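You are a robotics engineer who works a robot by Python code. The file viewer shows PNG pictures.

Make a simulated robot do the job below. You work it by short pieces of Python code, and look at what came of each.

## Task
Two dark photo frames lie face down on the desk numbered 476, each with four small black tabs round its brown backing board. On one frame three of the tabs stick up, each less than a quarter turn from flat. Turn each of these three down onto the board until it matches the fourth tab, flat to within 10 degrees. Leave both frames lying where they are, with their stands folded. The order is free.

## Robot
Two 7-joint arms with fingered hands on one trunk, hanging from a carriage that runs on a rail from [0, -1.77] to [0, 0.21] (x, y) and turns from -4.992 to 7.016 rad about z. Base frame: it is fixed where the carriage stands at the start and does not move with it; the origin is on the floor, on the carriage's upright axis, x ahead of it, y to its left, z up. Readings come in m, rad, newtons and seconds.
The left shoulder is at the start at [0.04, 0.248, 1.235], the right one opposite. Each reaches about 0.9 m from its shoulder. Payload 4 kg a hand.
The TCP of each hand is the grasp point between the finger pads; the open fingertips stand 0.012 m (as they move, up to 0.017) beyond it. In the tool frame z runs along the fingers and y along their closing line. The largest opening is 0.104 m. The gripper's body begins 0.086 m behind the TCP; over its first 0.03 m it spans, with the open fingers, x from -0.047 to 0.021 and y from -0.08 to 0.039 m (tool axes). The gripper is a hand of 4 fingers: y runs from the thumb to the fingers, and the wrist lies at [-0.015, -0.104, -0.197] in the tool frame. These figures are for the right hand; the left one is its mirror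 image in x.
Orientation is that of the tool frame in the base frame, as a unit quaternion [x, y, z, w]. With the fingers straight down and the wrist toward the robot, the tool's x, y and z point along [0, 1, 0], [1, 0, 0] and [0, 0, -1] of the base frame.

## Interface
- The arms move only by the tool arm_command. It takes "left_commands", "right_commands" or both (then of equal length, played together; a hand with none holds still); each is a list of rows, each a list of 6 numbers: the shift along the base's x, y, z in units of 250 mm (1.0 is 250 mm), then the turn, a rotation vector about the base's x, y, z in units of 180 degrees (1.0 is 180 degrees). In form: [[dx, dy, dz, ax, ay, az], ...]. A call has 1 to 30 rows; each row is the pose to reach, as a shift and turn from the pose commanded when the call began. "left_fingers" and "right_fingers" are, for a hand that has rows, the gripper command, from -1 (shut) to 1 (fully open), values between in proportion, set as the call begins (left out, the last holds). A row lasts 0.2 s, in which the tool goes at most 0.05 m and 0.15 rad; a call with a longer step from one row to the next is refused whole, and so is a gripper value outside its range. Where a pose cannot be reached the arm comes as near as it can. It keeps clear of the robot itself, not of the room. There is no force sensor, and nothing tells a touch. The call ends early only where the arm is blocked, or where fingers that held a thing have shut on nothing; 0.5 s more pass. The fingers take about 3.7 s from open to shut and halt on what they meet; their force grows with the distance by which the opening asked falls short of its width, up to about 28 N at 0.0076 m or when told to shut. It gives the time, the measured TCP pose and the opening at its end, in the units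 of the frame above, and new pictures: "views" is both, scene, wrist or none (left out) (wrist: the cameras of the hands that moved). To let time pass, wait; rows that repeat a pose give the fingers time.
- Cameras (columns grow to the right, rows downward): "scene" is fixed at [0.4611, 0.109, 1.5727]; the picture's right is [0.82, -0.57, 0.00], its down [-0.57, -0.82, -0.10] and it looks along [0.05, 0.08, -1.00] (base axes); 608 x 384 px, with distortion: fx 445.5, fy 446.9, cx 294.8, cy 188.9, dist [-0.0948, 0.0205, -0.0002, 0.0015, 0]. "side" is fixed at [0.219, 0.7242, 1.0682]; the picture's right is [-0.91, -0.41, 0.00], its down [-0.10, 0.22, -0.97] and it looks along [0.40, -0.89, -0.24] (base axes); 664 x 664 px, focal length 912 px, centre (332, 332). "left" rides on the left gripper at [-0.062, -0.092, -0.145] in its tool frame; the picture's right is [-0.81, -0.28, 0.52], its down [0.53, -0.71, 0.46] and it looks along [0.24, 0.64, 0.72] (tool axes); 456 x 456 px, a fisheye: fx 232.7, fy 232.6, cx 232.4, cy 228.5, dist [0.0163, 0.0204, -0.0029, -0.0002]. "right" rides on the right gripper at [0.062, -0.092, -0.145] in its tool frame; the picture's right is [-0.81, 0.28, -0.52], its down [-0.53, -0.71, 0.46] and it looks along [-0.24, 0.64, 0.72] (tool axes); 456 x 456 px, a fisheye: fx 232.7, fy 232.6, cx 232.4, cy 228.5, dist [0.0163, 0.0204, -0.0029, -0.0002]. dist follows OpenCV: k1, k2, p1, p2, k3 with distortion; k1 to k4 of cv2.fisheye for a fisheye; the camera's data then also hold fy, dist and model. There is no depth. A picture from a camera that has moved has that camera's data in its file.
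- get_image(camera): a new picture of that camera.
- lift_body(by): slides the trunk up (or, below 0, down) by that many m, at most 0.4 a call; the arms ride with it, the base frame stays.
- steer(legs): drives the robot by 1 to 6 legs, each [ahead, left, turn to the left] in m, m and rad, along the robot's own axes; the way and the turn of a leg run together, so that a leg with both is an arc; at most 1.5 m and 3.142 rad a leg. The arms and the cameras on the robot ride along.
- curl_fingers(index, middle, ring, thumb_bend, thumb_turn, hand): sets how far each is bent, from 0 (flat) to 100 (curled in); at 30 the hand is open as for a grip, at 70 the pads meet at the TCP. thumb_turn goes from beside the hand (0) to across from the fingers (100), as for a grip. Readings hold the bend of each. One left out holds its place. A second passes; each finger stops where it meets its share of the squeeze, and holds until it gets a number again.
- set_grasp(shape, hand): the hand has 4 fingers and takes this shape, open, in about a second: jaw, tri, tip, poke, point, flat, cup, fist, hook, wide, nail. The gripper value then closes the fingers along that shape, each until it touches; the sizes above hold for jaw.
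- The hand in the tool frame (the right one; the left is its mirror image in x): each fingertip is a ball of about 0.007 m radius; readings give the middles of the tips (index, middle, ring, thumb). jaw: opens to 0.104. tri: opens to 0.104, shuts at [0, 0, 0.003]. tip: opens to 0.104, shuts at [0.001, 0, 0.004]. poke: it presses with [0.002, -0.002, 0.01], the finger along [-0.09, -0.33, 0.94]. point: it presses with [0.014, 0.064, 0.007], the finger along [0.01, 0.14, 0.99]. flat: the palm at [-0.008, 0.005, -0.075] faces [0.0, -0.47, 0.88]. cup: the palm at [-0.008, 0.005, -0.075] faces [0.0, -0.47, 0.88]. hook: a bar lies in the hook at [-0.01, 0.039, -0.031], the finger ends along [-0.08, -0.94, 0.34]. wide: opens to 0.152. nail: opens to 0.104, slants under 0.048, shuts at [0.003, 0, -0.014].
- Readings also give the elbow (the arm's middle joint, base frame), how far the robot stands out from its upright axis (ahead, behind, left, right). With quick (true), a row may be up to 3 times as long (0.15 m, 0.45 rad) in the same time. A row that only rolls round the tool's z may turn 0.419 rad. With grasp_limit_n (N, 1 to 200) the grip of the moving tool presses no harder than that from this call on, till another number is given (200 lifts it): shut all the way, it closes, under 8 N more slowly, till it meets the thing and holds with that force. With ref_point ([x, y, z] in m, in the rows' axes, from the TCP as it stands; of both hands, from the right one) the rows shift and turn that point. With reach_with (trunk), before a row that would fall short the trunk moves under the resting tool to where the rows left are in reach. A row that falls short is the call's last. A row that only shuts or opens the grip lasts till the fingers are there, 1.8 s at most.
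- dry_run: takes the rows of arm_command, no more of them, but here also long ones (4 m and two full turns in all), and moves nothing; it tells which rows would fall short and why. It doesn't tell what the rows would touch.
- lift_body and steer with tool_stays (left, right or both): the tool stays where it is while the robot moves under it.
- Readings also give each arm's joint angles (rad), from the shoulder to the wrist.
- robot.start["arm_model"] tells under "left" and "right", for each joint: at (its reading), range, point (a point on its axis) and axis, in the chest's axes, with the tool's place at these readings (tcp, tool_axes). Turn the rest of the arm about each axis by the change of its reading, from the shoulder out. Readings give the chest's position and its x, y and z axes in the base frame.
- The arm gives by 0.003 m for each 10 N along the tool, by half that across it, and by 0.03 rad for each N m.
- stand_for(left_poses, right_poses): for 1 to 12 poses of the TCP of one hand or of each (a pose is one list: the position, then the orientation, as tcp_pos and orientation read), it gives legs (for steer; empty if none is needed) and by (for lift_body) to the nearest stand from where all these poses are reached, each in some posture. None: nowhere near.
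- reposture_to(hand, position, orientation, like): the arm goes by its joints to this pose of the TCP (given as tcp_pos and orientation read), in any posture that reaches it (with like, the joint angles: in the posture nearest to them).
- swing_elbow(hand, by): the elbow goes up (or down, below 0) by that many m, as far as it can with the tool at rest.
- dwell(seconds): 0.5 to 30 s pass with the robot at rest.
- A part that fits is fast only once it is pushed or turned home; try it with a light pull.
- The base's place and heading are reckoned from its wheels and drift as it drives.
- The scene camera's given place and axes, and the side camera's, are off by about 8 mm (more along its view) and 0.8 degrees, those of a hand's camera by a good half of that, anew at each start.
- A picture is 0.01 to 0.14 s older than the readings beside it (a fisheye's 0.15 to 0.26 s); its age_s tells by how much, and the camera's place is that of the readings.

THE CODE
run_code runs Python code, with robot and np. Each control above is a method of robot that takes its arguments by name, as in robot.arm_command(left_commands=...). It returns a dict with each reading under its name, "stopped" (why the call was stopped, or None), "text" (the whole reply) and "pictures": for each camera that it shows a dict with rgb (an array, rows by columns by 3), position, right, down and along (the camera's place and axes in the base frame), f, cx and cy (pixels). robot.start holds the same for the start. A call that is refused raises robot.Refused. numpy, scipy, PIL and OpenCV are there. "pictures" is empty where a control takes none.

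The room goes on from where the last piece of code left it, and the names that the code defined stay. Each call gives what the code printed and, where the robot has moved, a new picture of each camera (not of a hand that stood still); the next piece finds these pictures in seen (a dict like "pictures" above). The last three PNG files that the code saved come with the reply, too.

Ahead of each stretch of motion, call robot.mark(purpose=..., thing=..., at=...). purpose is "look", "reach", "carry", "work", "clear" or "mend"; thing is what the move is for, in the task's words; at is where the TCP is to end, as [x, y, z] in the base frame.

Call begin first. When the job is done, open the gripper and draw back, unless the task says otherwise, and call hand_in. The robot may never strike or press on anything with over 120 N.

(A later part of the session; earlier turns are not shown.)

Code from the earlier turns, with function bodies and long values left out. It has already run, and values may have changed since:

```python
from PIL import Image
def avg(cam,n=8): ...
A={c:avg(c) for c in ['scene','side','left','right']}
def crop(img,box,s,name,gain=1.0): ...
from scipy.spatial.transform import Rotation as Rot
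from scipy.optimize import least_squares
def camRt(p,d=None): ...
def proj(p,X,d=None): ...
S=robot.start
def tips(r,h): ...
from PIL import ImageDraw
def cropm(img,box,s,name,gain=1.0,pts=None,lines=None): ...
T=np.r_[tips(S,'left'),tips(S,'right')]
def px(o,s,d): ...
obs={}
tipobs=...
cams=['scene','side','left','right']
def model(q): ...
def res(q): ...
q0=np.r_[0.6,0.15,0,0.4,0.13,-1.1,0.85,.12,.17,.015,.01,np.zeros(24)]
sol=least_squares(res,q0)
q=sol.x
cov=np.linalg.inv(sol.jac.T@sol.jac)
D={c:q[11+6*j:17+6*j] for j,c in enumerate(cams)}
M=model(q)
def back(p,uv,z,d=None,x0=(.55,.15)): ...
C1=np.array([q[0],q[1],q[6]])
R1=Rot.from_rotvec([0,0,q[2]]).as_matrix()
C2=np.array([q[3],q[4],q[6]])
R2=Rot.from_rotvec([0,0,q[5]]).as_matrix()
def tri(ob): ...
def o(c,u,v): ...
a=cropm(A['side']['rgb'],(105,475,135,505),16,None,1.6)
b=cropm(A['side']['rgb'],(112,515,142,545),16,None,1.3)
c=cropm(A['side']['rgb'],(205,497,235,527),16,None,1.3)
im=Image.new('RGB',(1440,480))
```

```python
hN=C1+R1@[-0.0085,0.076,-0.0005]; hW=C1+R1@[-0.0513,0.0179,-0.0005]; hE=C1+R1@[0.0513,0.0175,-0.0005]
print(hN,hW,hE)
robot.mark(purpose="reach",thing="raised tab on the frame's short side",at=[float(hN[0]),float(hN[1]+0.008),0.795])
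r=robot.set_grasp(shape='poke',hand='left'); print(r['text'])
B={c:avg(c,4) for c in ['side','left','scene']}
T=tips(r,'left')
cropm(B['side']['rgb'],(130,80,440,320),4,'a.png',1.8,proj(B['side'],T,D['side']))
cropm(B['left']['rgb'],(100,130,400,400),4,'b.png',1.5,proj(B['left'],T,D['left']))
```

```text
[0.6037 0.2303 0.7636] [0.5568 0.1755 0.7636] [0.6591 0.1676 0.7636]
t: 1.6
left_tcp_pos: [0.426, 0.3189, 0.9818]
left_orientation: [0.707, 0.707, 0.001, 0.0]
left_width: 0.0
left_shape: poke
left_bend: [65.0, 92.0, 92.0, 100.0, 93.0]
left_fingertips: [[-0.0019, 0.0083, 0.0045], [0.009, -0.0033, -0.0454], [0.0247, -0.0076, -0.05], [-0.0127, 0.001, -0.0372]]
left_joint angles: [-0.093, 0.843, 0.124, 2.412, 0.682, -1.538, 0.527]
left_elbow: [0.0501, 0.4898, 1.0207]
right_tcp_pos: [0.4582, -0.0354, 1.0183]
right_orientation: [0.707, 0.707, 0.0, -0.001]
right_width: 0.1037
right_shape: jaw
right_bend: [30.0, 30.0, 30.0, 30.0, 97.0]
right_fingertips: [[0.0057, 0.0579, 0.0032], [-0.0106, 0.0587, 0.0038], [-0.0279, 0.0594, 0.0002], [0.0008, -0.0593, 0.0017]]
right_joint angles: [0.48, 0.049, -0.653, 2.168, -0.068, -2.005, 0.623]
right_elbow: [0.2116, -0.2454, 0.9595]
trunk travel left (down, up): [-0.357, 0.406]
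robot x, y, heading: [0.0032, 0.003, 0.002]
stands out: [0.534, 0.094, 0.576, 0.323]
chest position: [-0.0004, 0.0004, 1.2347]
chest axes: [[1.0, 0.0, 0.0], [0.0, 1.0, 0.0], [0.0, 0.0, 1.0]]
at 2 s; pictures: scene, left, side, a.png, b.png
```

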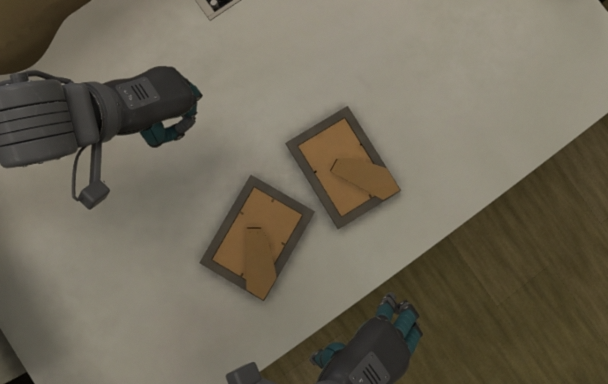

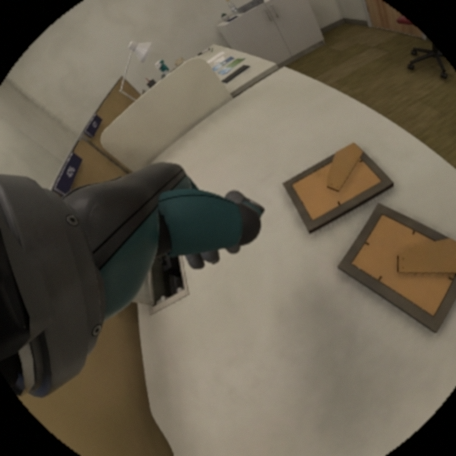

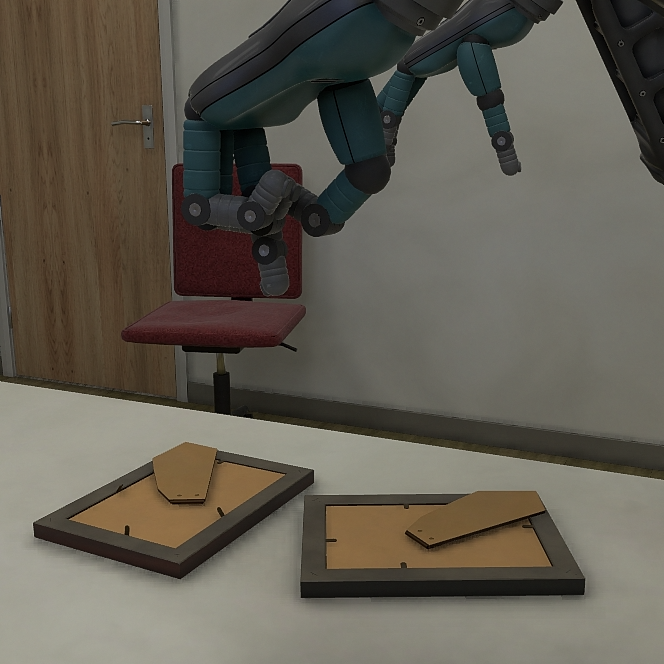

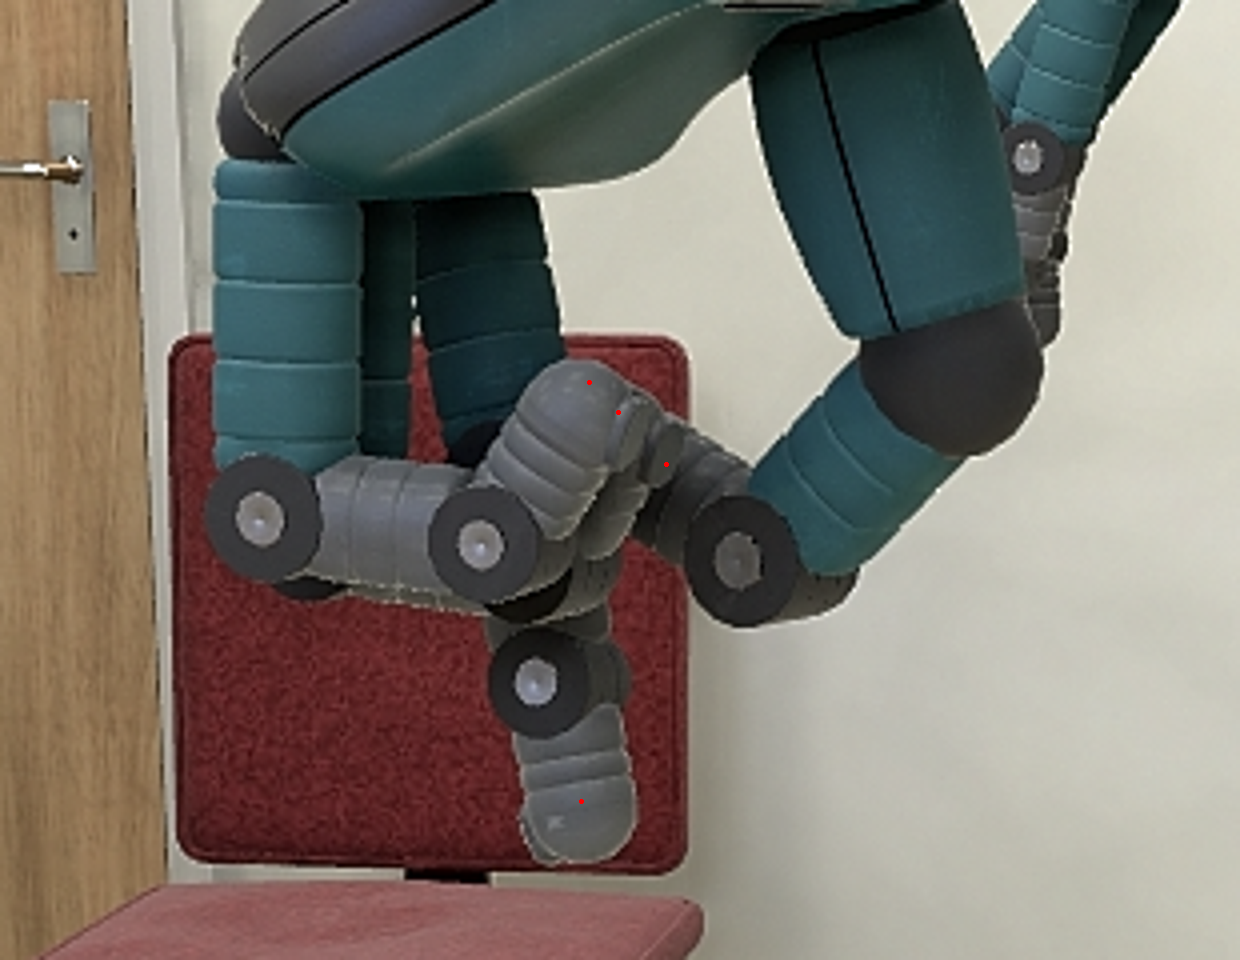

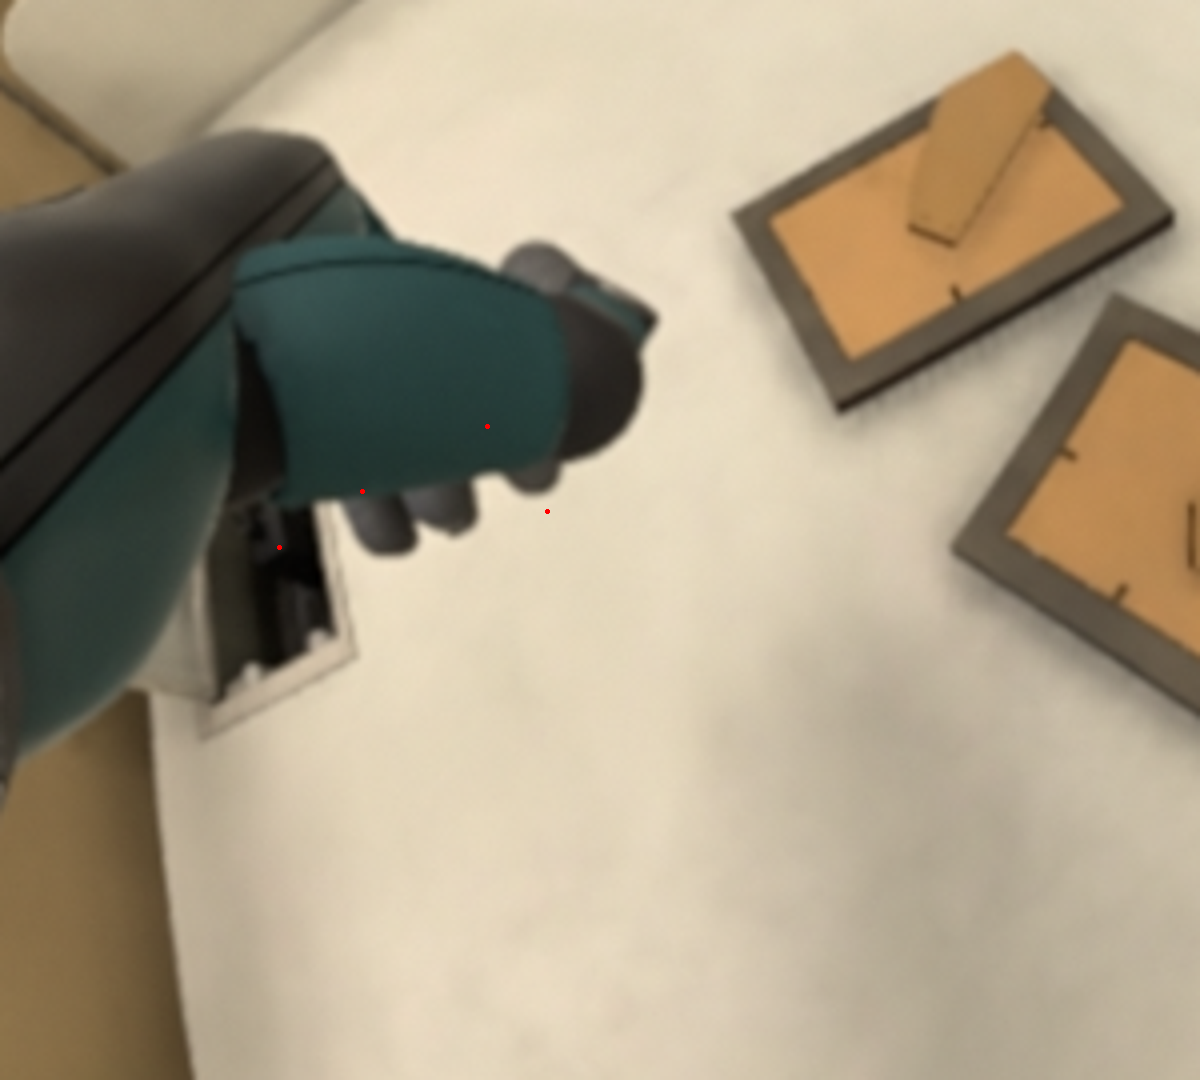

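```python
r=robot.get_image(camera='side'); print(r['text']); print(r.keys())
B={c:avg(c,4) for c in ['side','left']}
if 'left_fingertips' in r: T=tips(r,'left')
cropm(B['side']['rgb'],(220,200,340,320),8,'a.png',1.8,proj(B['side'],T,D['side']))
cropm(B['left']['rgb'],(100,130,400,400),4,'b.png',1.5,proj(B['left'],T,D['left']))
```

```text
taken
dict_keys(['stopped', 'text', 'taken', 'pictures'])
at 2 s; pictures: a.png, b.png
```

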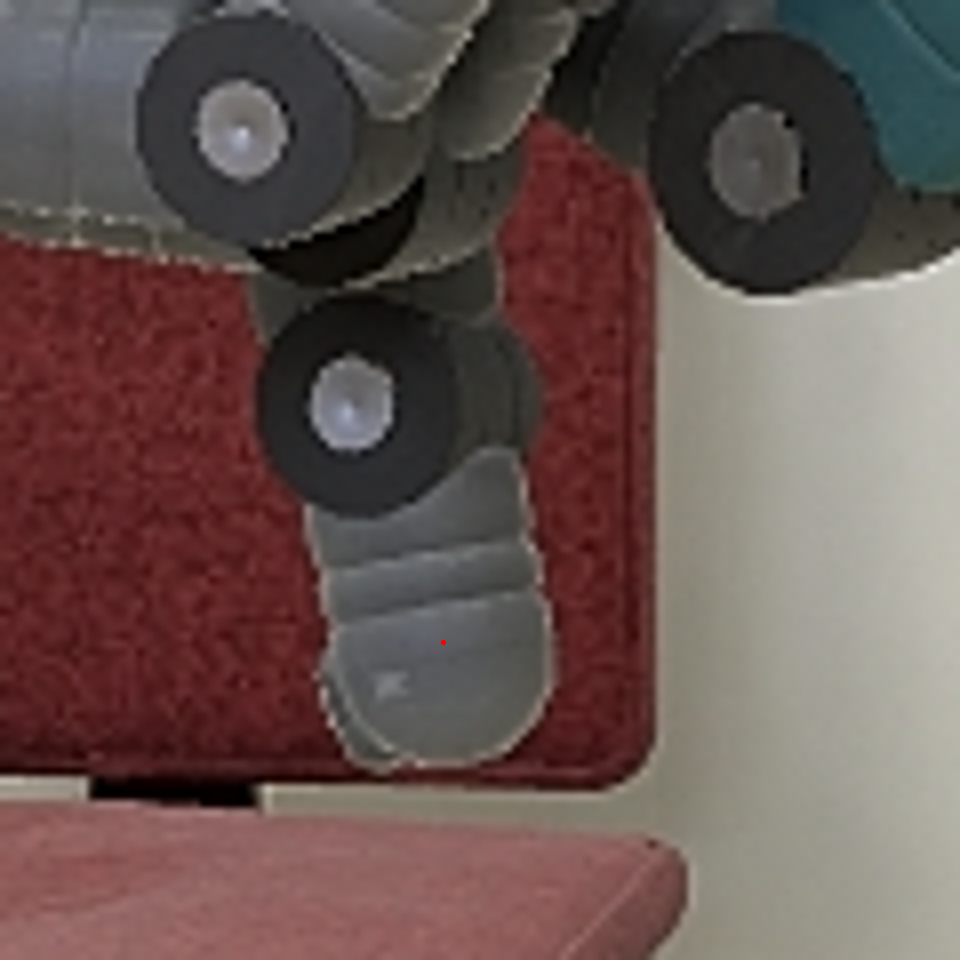

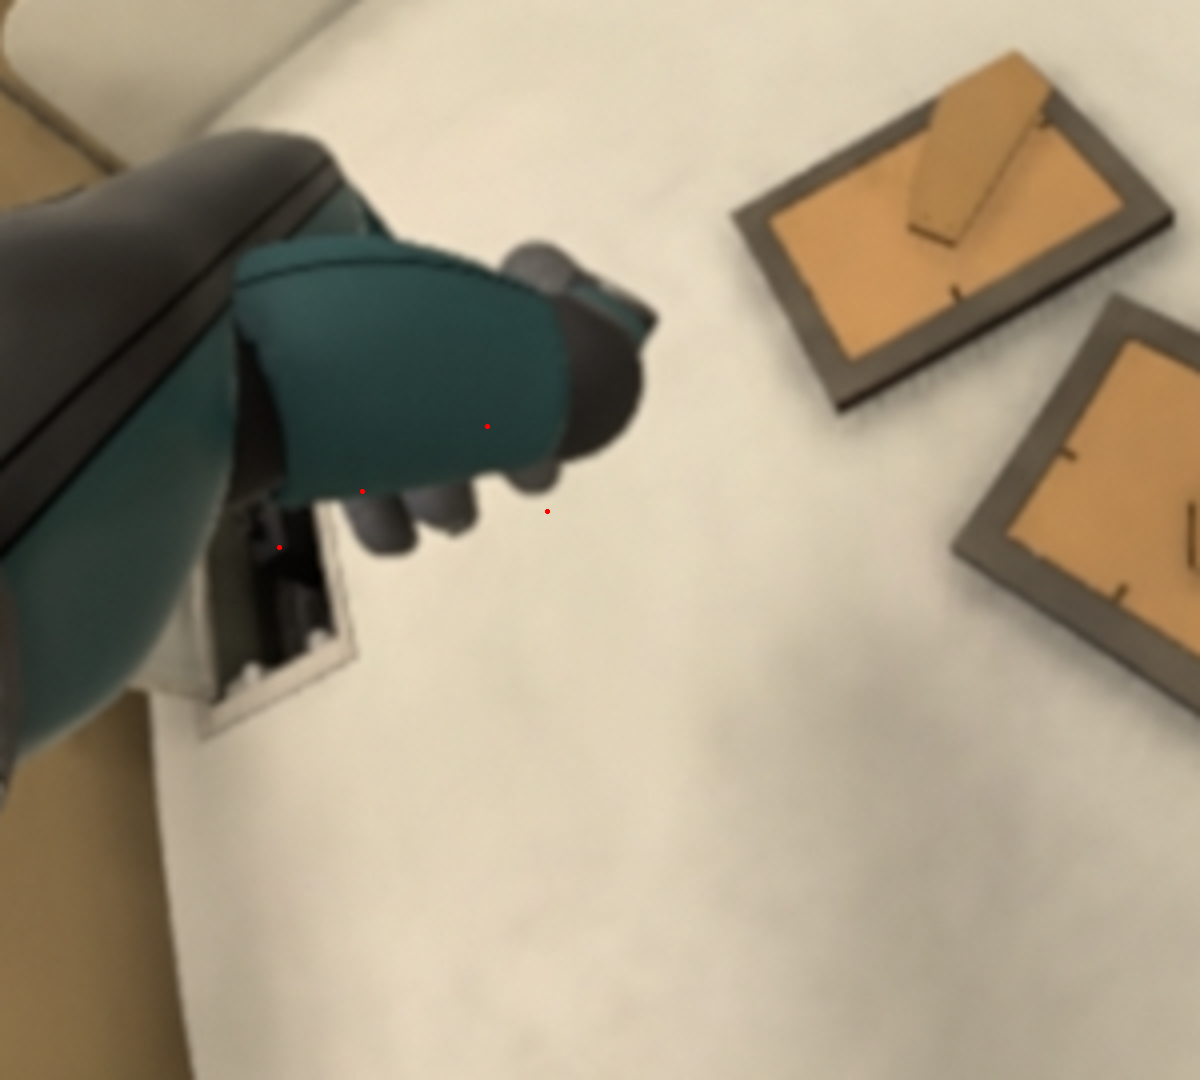

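```python
cropm(A['left']['rgb'],(160,170,300,370),6,'a.png',2.0,proj(A['left'],tips(S,'left'),D['left']))
cropm(A['right']['rgb'],(170,170,310,370),6,'b.png',2.0,proj(A['right'],tips(S,'right'),D['right']))
print({a:b for a,b in B['left'].items() if a!='rgb'}); print(T)
```

```text
{'position': array([0.3346, 0.2578, 1.1283]), 'right': array([-0.2747, -0.8102, -0.5178]), 'down': array([-0.7124,  0.5331, -0.4563]), 'along': array([ 0.6457,  0.2436, -0.7236]), 'f': 232.7, 'cx': 232.4, 'cy': 228.5, 'fy': 232.6, 'dist': array([ 0.0163,  0.0204, -0.0029, -0.0002]), 'model': 'fisheye', 'age_s': 0.234, 'sd': np.float64(2.964201690762606)}
[[0.4343 0.317  0.9773]
 [0.4226 0.3278 1.0272]
 [0.4183 0.3435 1.0318]
 [0.4269 0.3061 1.019 ]]
at 2 s; pictures: a.png, b.png
```

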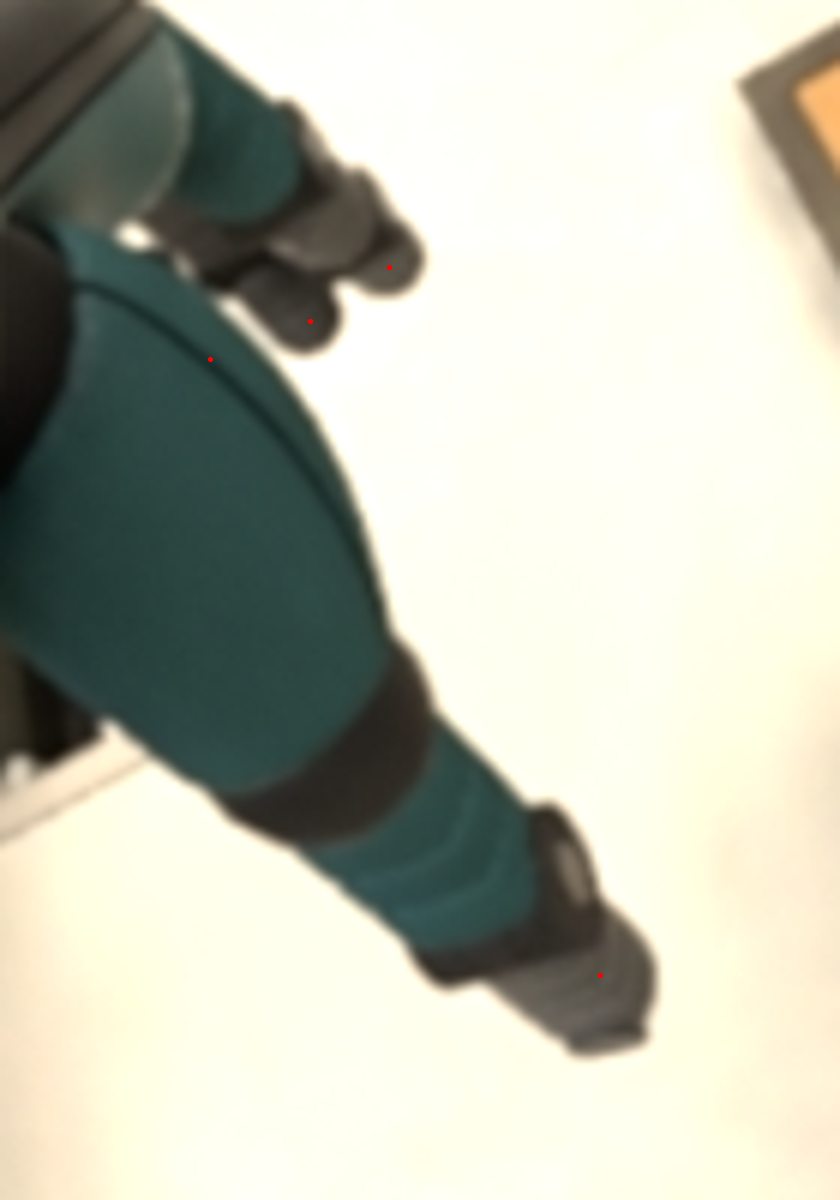

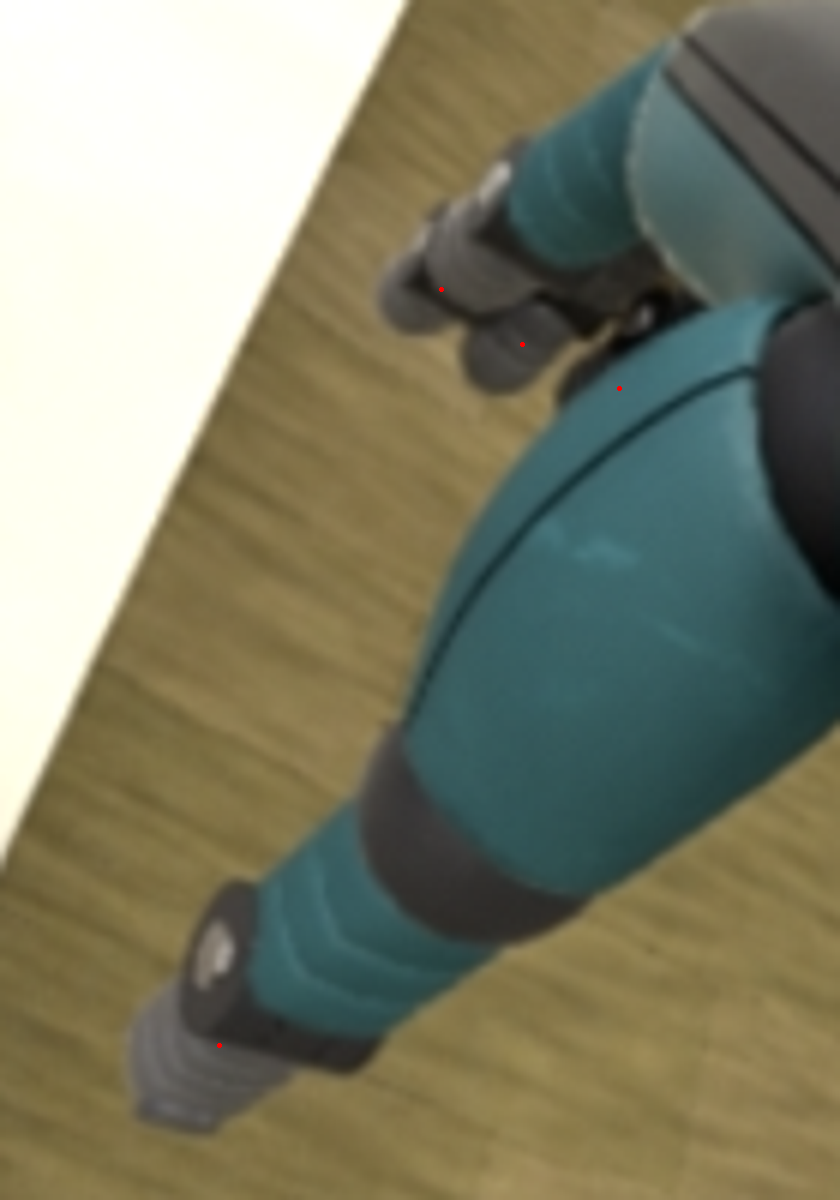

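```python
tl=tips(S,'left'); tr=tips(S,'right')
tipobs=tipobs[:5]+[('left',tl[0],(160+386/6,170+258/6)),('left',tl[1],(160+303/6,170+315/6)),('left',tl[3],(160+595/6,170+972/6)),
  ('right',tr[0],(170+417/6,170+296/6)),('right',tr[1],(170+501/6,170+355/6)),('right',tr[3],(170+190/6,170+1055/6)),('side',T[0],(220+443/8,200+657/8))]
sol=least_squares(res,q); q=sol.x; cov=np.linalg.inv(sol.jac.T@sol.jac)
print(q[:11],np.sqrt(np.diag(cov))[:11],q[11:].reshape(4,6),2*sol.cost,len(sol.fun),sep='\n')
D={c:q[11+6*j:17+6*j] for j,c in enumerate(cams)}; M=model(q)
C1=np.array([q[0],q[1],q[6]]); R1=Rot.from_rotvec([0,0,q[2]]).as_matrix()
hN=C1+R1@[-0.0085,0.076,-0.0005]; hW=C1+R1@[-0.0513,0.0179,-0.0005]; hE=C1+R1@[0.0513,0.0175,-0.0005]
uN=R1@[0,-1,0]; uW=R1@[1,0,0]; uE=R1@[-1,0,0]; Z=np.array([0,0,1.])
p0=np.array([0.426,0.3189,0.9818]); R0=Rot.from_quat([0.7071,0.7071,0,0]); rv=np.radians([0,-20,0])
Rt=Rot.from_rotvec(rv)*R0
tipt=np.array([-0.0019,0.0083,0.0045])
goal=hN-0.011*uN+0.024*Z-Rt.apply(tipt)
n=10; rows=[]
for i in range(1,n+1):
    s=i/n; e=0.5-0.5*np.cos(np.pi*s)
    rows.append(list((goal-p0)*e/0.25)+list(rv*e/np.pi))
print(goal); print(robot.dry_run(left_commands=rows)['text'])
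```

```text
[ 0.6081  0.1526 -0.0712  0.4051  0.1389 -1.1396  0.7631  0.136   0.1855  0.0165  0.0114]
[0.0009 0.0008 0.0023 0.0006 0.0008 0.0024 0.0008 0.0005 0.0006 0.0001 0.0002]
[[ 0.0029 -0.0011 -0.0032  0.0013  0.0041  0.0125]
 [-0.0014  0.0055  0.0047 -0.0016  0.0006  0.006 ]
 [-0.0002  0.0036 -0.0061 -0.0069 -0.0009 -0.0053]
 [ 0.004  -0.0007  0.0014 -0.0032  0.0002 -0.0045]]
75.94667367776353
152
[0.5965 0.2419 0.788 ]
every row is in reach
left fingertips at the last pose, as now bent (base frame): [[0.606, 0.24, 0.786], [0.578, 0.251, 0.829], [0.573, 0.267, 0.833], [0.585, 0.231, 0.824]]
at 2 s; pictures: scene, side
```

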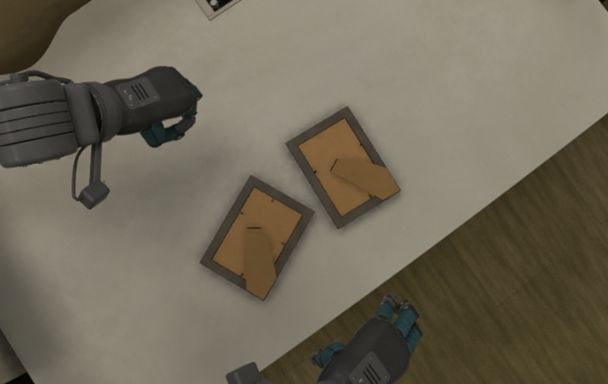

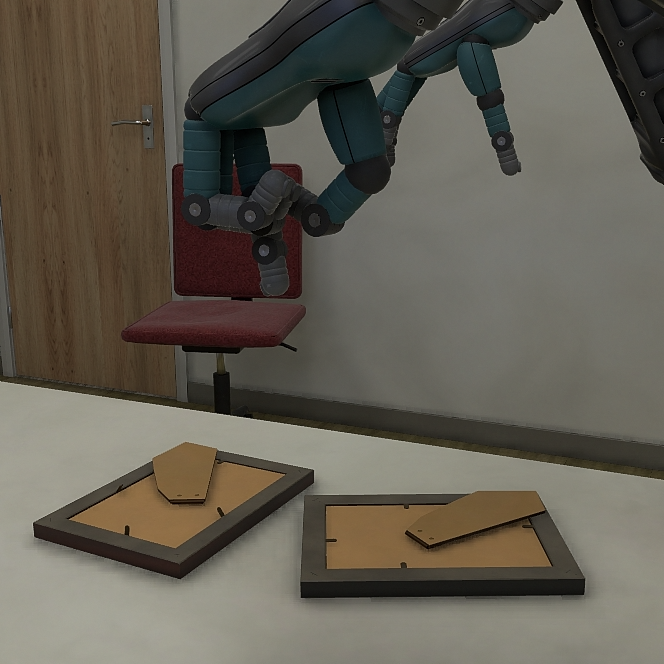

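```python
robot.mark(purpose="reach",thing="raised tab on the frame's short side",at=[float(v) for v in goal])
r=robot.arm_command(left_commands=rows); print(r['text'])
cmd=goal.copy()
def look(r,extra=None):
    global B,T
    B={c:avg(c,4) for c in ['side','left','scene','right']}
    T=tips(r,'left'); print('tip',T[0],'in frame',(T[0]-C1)@R1,'tcp-cmd',np.array(r['left_tcp_pos'])-cmd)
    pts=np.array([T[0],hN,hW,hE]+[M[k] for k in ['O1','O2','O3','I1','I2','I3']])
    cropm(B['side']['rgb'],(20,420,330,600),4,'a.png',1.6,proj(B['side'],pts,D['side']))
    cropm(B['left']['rgb'],(156,90,456,390),4,'b.png',1.5,proj(B['left'],pts,D['left']))
look(r); B1=B; r1=r
```

```text
t: 4.1
left_tcp_pos: [0.5953, 0.2419, 0.7873]
left_orientation: [0.698, 0.696, 0.121, 0.121]
left_width: 0.0
left_shape: poke
left_bend: [71.0, 93.0, 95.0, 100.0, 100.0]
left_fingertips: [[-0.002, -0.0001, 0.0033], [0.0089, -0.0043, -0.0471], [0.0248, -0.0073, -0.0549], [-0.0063, -0.0029, -0.0413]]
left_joint angles: [0.099, 0.433, -0.349, 1.709, -0.021, -0.745, 0.564]
left_elbow: [0.0986, 0.3739, 0.9407]
right_tcp_pos: [0.4583, -0.0353, 1.0183]
right_orientation: [0.707, 0.707, 0.0, -0.001]
right_width: 0.1037
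right_shape: jaw
right_bend: [30.0, 30.0, 30.0, 30.0, 97.0]
right_fingertips: [[0.0057, 0.0579, 0.0032], [-0.0106, 0.0587, 0.0038], [-0.0279, 0.0594, 0.0002], [0.0008, -0.0593, 0.0017]]
right_joint angles: [0.482, 0.049, -0.653, 2.168, -0.068, -2.005, 0.623]
right_elbow: [0.2116, -0.2454, 0.9595]
left joints allow a turn about the tool's z of: [3.84, -1.047]
trunk travel left (down, up): [-0.357, 0.406]
robot x, y, heading: [0.0032, 0.003, 0.002]
stands out: [0.628, 0.094, 0.451, 0.323]
chest position: [-0.0004, 0.0005, 1.2347]
chest axes: [[1.0, 0.0, 0.0], [0.0, 1.0, 0.0001], [0.0, -0.0001, 1.0]]
tip [0.5963 0.2399 0.7842] in frame [-0.018   0.0862  0.021 ] tcp-cmd [-0.0012 -0.     -0.0007]
at 4 s; pictures: scene, left, side, a.png, b.png
```

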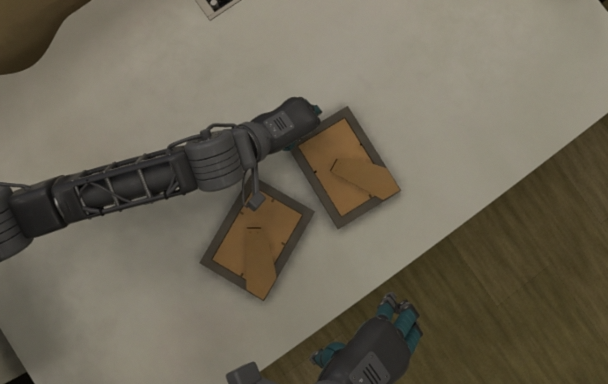

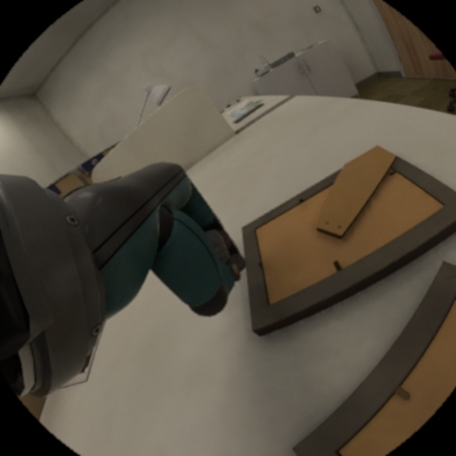

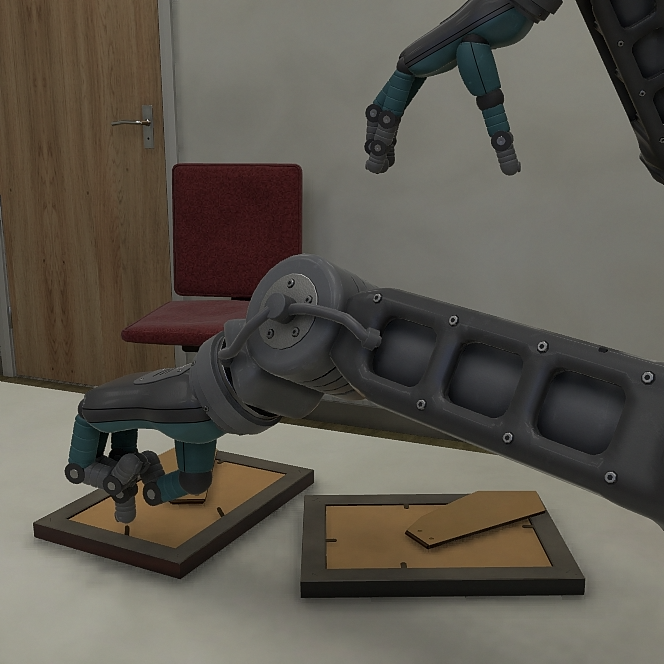

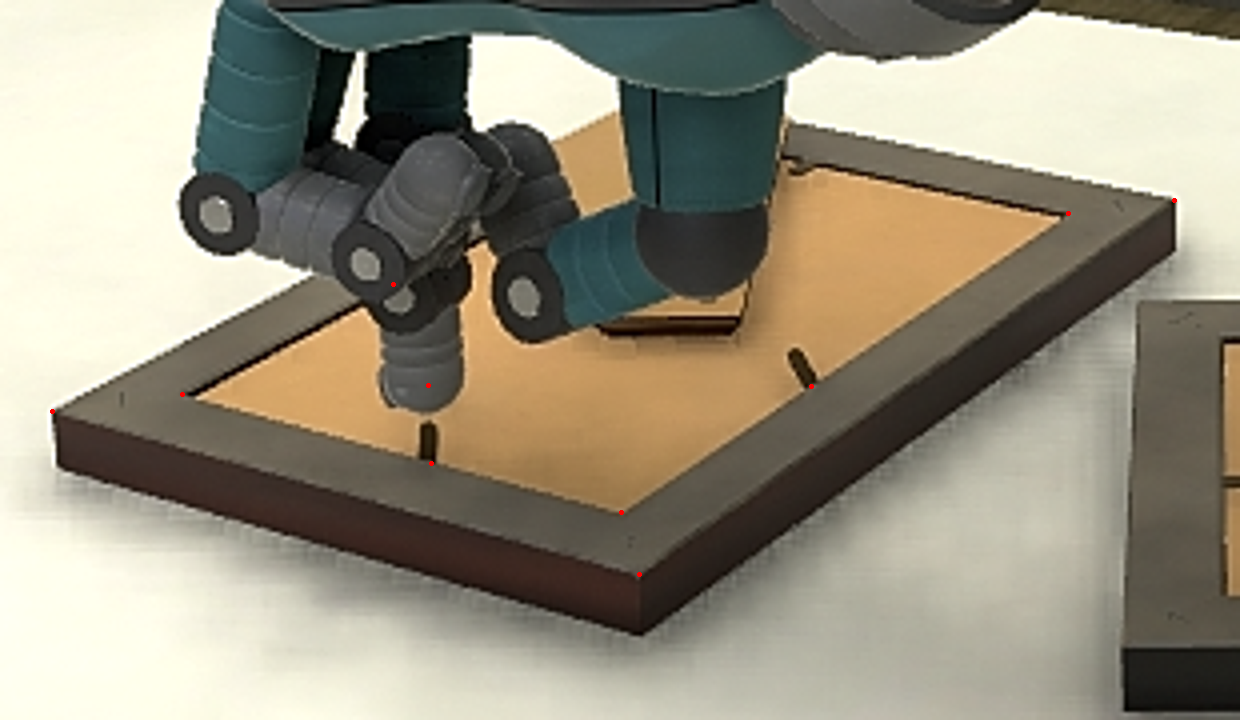

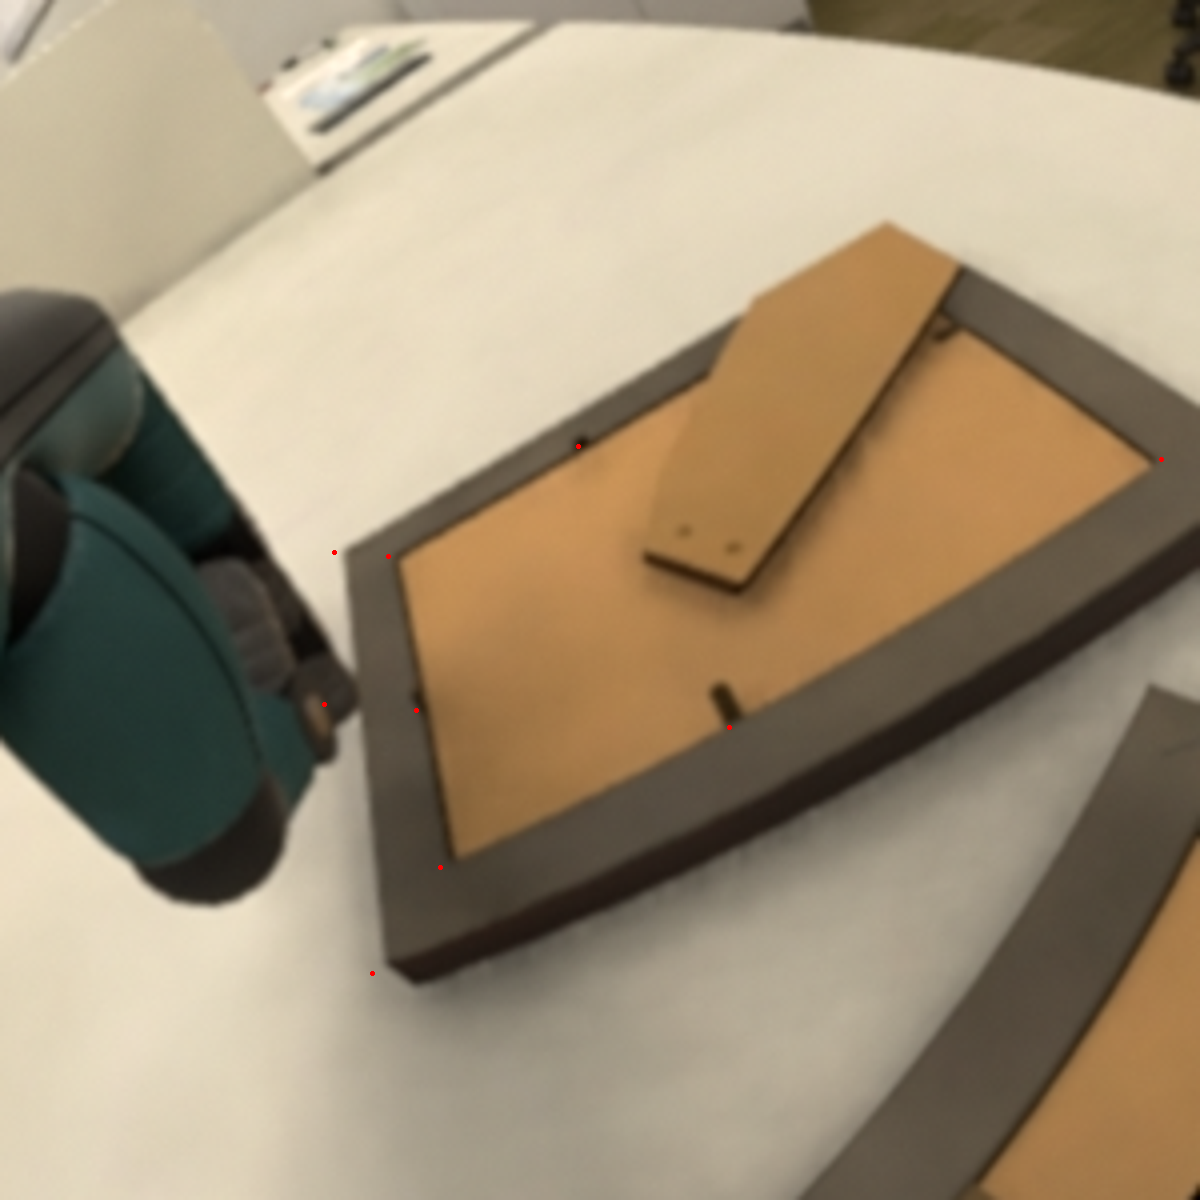

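```python
obs2=px((156,90),4,dict(O1=(345,552),O2=(387,961),O2b=(420,985),I1=(398,558),I2=(454,862),I3=(1160,462),Q2=(1152,683)))
obs2['Q1']=(294,449)
lagdir=(p0-goal)/np.linalg.norm(p0-goal)
tipobs.append(('side',T[0].copy(),(20+425/4,420+377/4)))
def res2(q):
    r_=list(res(q[:35])); M=model(q)
    p=dict(B1['left']); p['position']=B1['left']['position']+lagdir*q[35]+q[36:39]
    d=q[23:29].copy(); d[3:]+=q[39:42]
    ks=list(obs2); w=np.array([[1.5] if k=='Q1' else [0.5] for k in ks])
    r_+=list(((proj(p,np.array([M[k] for k in ks]),d)-np.array([obs2[k] for k in ks]))/w).ravel())
    r_+=[q[35]/0.002]+list(q[36:39]/0.0007)+list(q[39:42]/0.003)
    return np.array(r_)
s2=least_squares(res2,np.r_[q,np.zeros(7)]); q2=s2.x; cov=np.linalg.inv(s2.jac.T@s2.jac)
print(q2[:11],np.sqrt(np.diag(cov))[:11],q2[11:35].reshape(4,6),q2[35:],2*s2.cost,len(s2.fun),sep='\n'); print(s2.fun[-23:].round(1))
print(proj(A['side'],T[0],q2[17:23]),tipobs[-1][2])
cropm(B['side']['rgb'],(95,485,155,545),16,'a.png',1.6,proj(A['side'],T[0],q2[17:23]))
cropm(B['right']['rgb'],(0,120,180,280),6,'b.png',1.6,proj(B['right'],T[0],q2[29:35]))
```

```text
[ 0.6085  0.1521 -0.0714  0.4051  0.1383 -1.1399  0.7624  0.1362  0.1859  0.0165  0.0114]
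[0.0007 0.0008 0.0022 0.0006 0.0007 0.0022 0.0007 0.0004 0.0005 0.0001 0.0002]
[[ 0.0031 -0.0009 -0.0042  0.0011  0.0044  0.0123]
 [-0.0014  0.0054  0.004  -0.0021  0.0008  0.0059]
 [-0.0006  0.004  -0.0062 -0.006   0.0006 -0.0065]
 [ 0.004  -0.0006  0.0014 -0.0033  0.0014 -0.0054]]
[ 0.0033 -0.0002  0.0004  0.0002  0.001  -0.0007 -0.0001]
91.56162972666088
177
[ 0.  -0.3  0.7  1.4 -0.5  0.8  0.3 -1.3  0.4 -0.8 -0.5 -0.7 -0.2  0.6 -1.1 -0.3  1.6 -0.4  0.6  0.2  0.3 -0.2 -0. ]
[[127.1939 515.885 ]] (126.25, 514.25)
at 4 s; pictures: a.png, b.png
```

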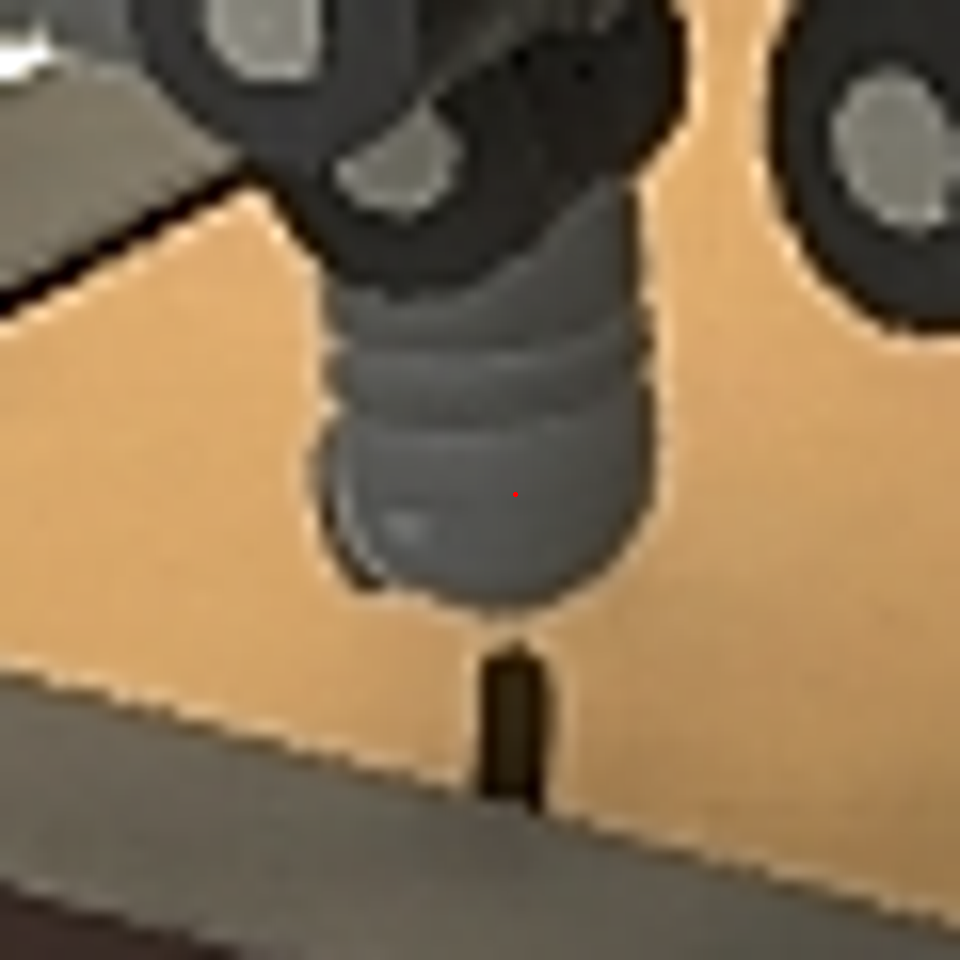

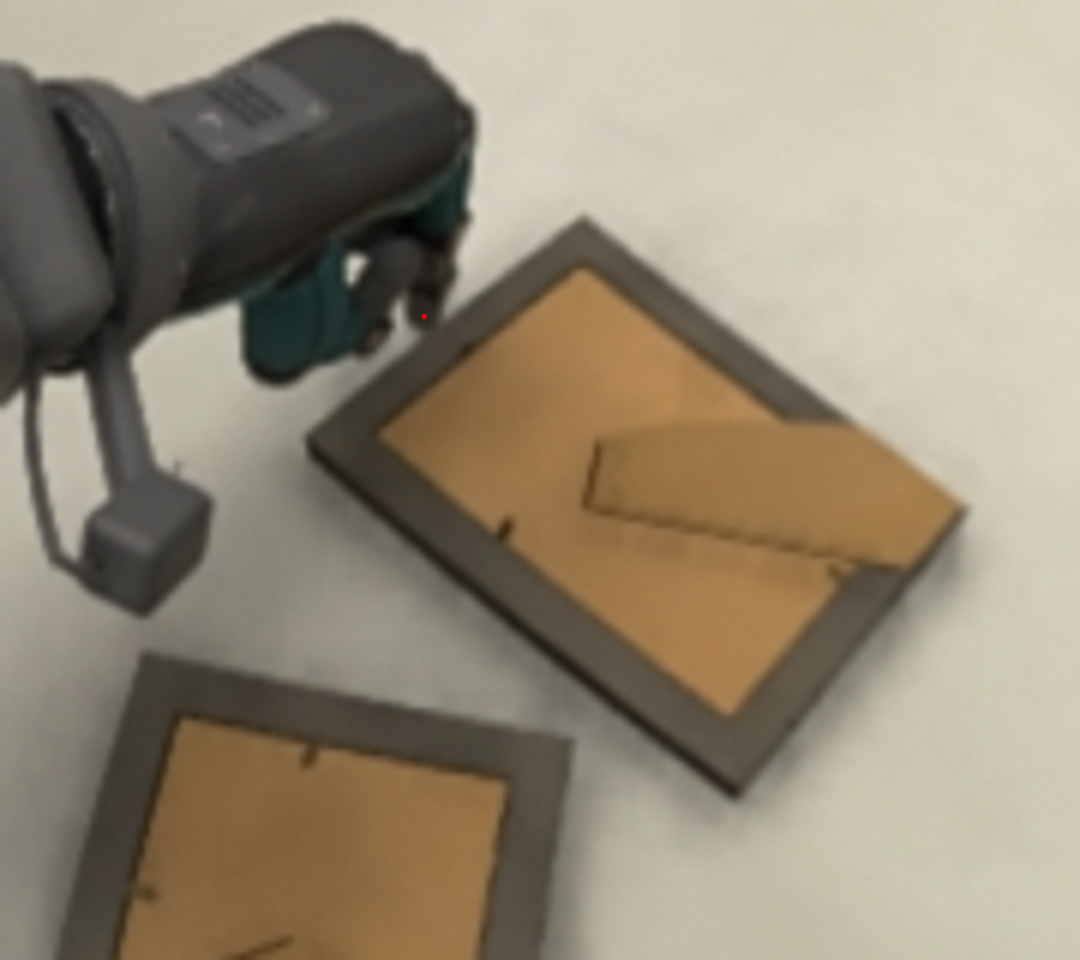

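```python
q=q2[:35]; D={c:q[11+6*j:17+6*j] for j,c in enumerate(cams)}; M=model(q)
C1=np.array([q[0],q[1],q[6]]); R1=Rot.from_rotvec([0,0,q[2]]).as_matrix()
wx=q[7]/2-q[9]; wy=q[8]/2-q[9]
hN=C1+R1@[-0.0082,wy,-0.0005]; hW=C1+R1@[-wx,0.0179,-0.0005]; hE=C1+R1@[wx,0.0175,-0.0005]
uN=R1@[0,-1,0]; uW=R1@[1,0,0]; uE=R1@[-1,0,0]
off=Rt.apply([-0.002,-0.0001,0.0033])+np.array([-0.0003,0,0.0003])   # ball centre minus commanded TCP
def at(h,u,a,b): return h+u*a/1000+Z*b/1000
def go(pts,purpose,thing):
    global cmd,r
    tc=[np.array(p)-off for p in pts]
    robot.mark(purpose=purpose,thing=thing,at=[float(v) for v in tc[-1]])
    r=robot.arm_command(left_commands=[list((t-cmd)/0.25)+[0,0,0] for t in tc])
    cmd=tc[-1]
    print('stopped',r['stopped'],'t',r['t'],r['left_tcp_pos'],r['left_orientation'],r['left_bend'],r['left_fingertips'][0])
pre=at(hN,uN,-8.5,15.5)
go([(T[0]+pre)/2+[0.001,0,0.0005],pre]+[at(hN,uN,a,b) for a,b in [(-6,13.3),(-4,12.3),(-2,11.4),(0,10.5),(1.5,9.8)]],"work","raised tab on the frame's short side")
look(r)
cropm(B['side']['rgb'],(95,485,175,555),12,'c.png',1.6,proj(A['side'],T[0],D['side']))
```

```text
stopped None t 6.0 [0.6045, 0.2294, 0.7741] [0.698, 0.696, 0.121, 0.121] [71.0, 93.0, 95.0, 100.0, 100.0] [-0.003, 0.0004, 0.0025]
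tip [0.6057 0.2264 0.7719] in frame [-0.0081  0.0739  0.0094] tcp-cmd [-0.0005 -0.0001 -0.0005]
at 6 s; pictures: scene, left, side, a.png, b.png, c.png
```

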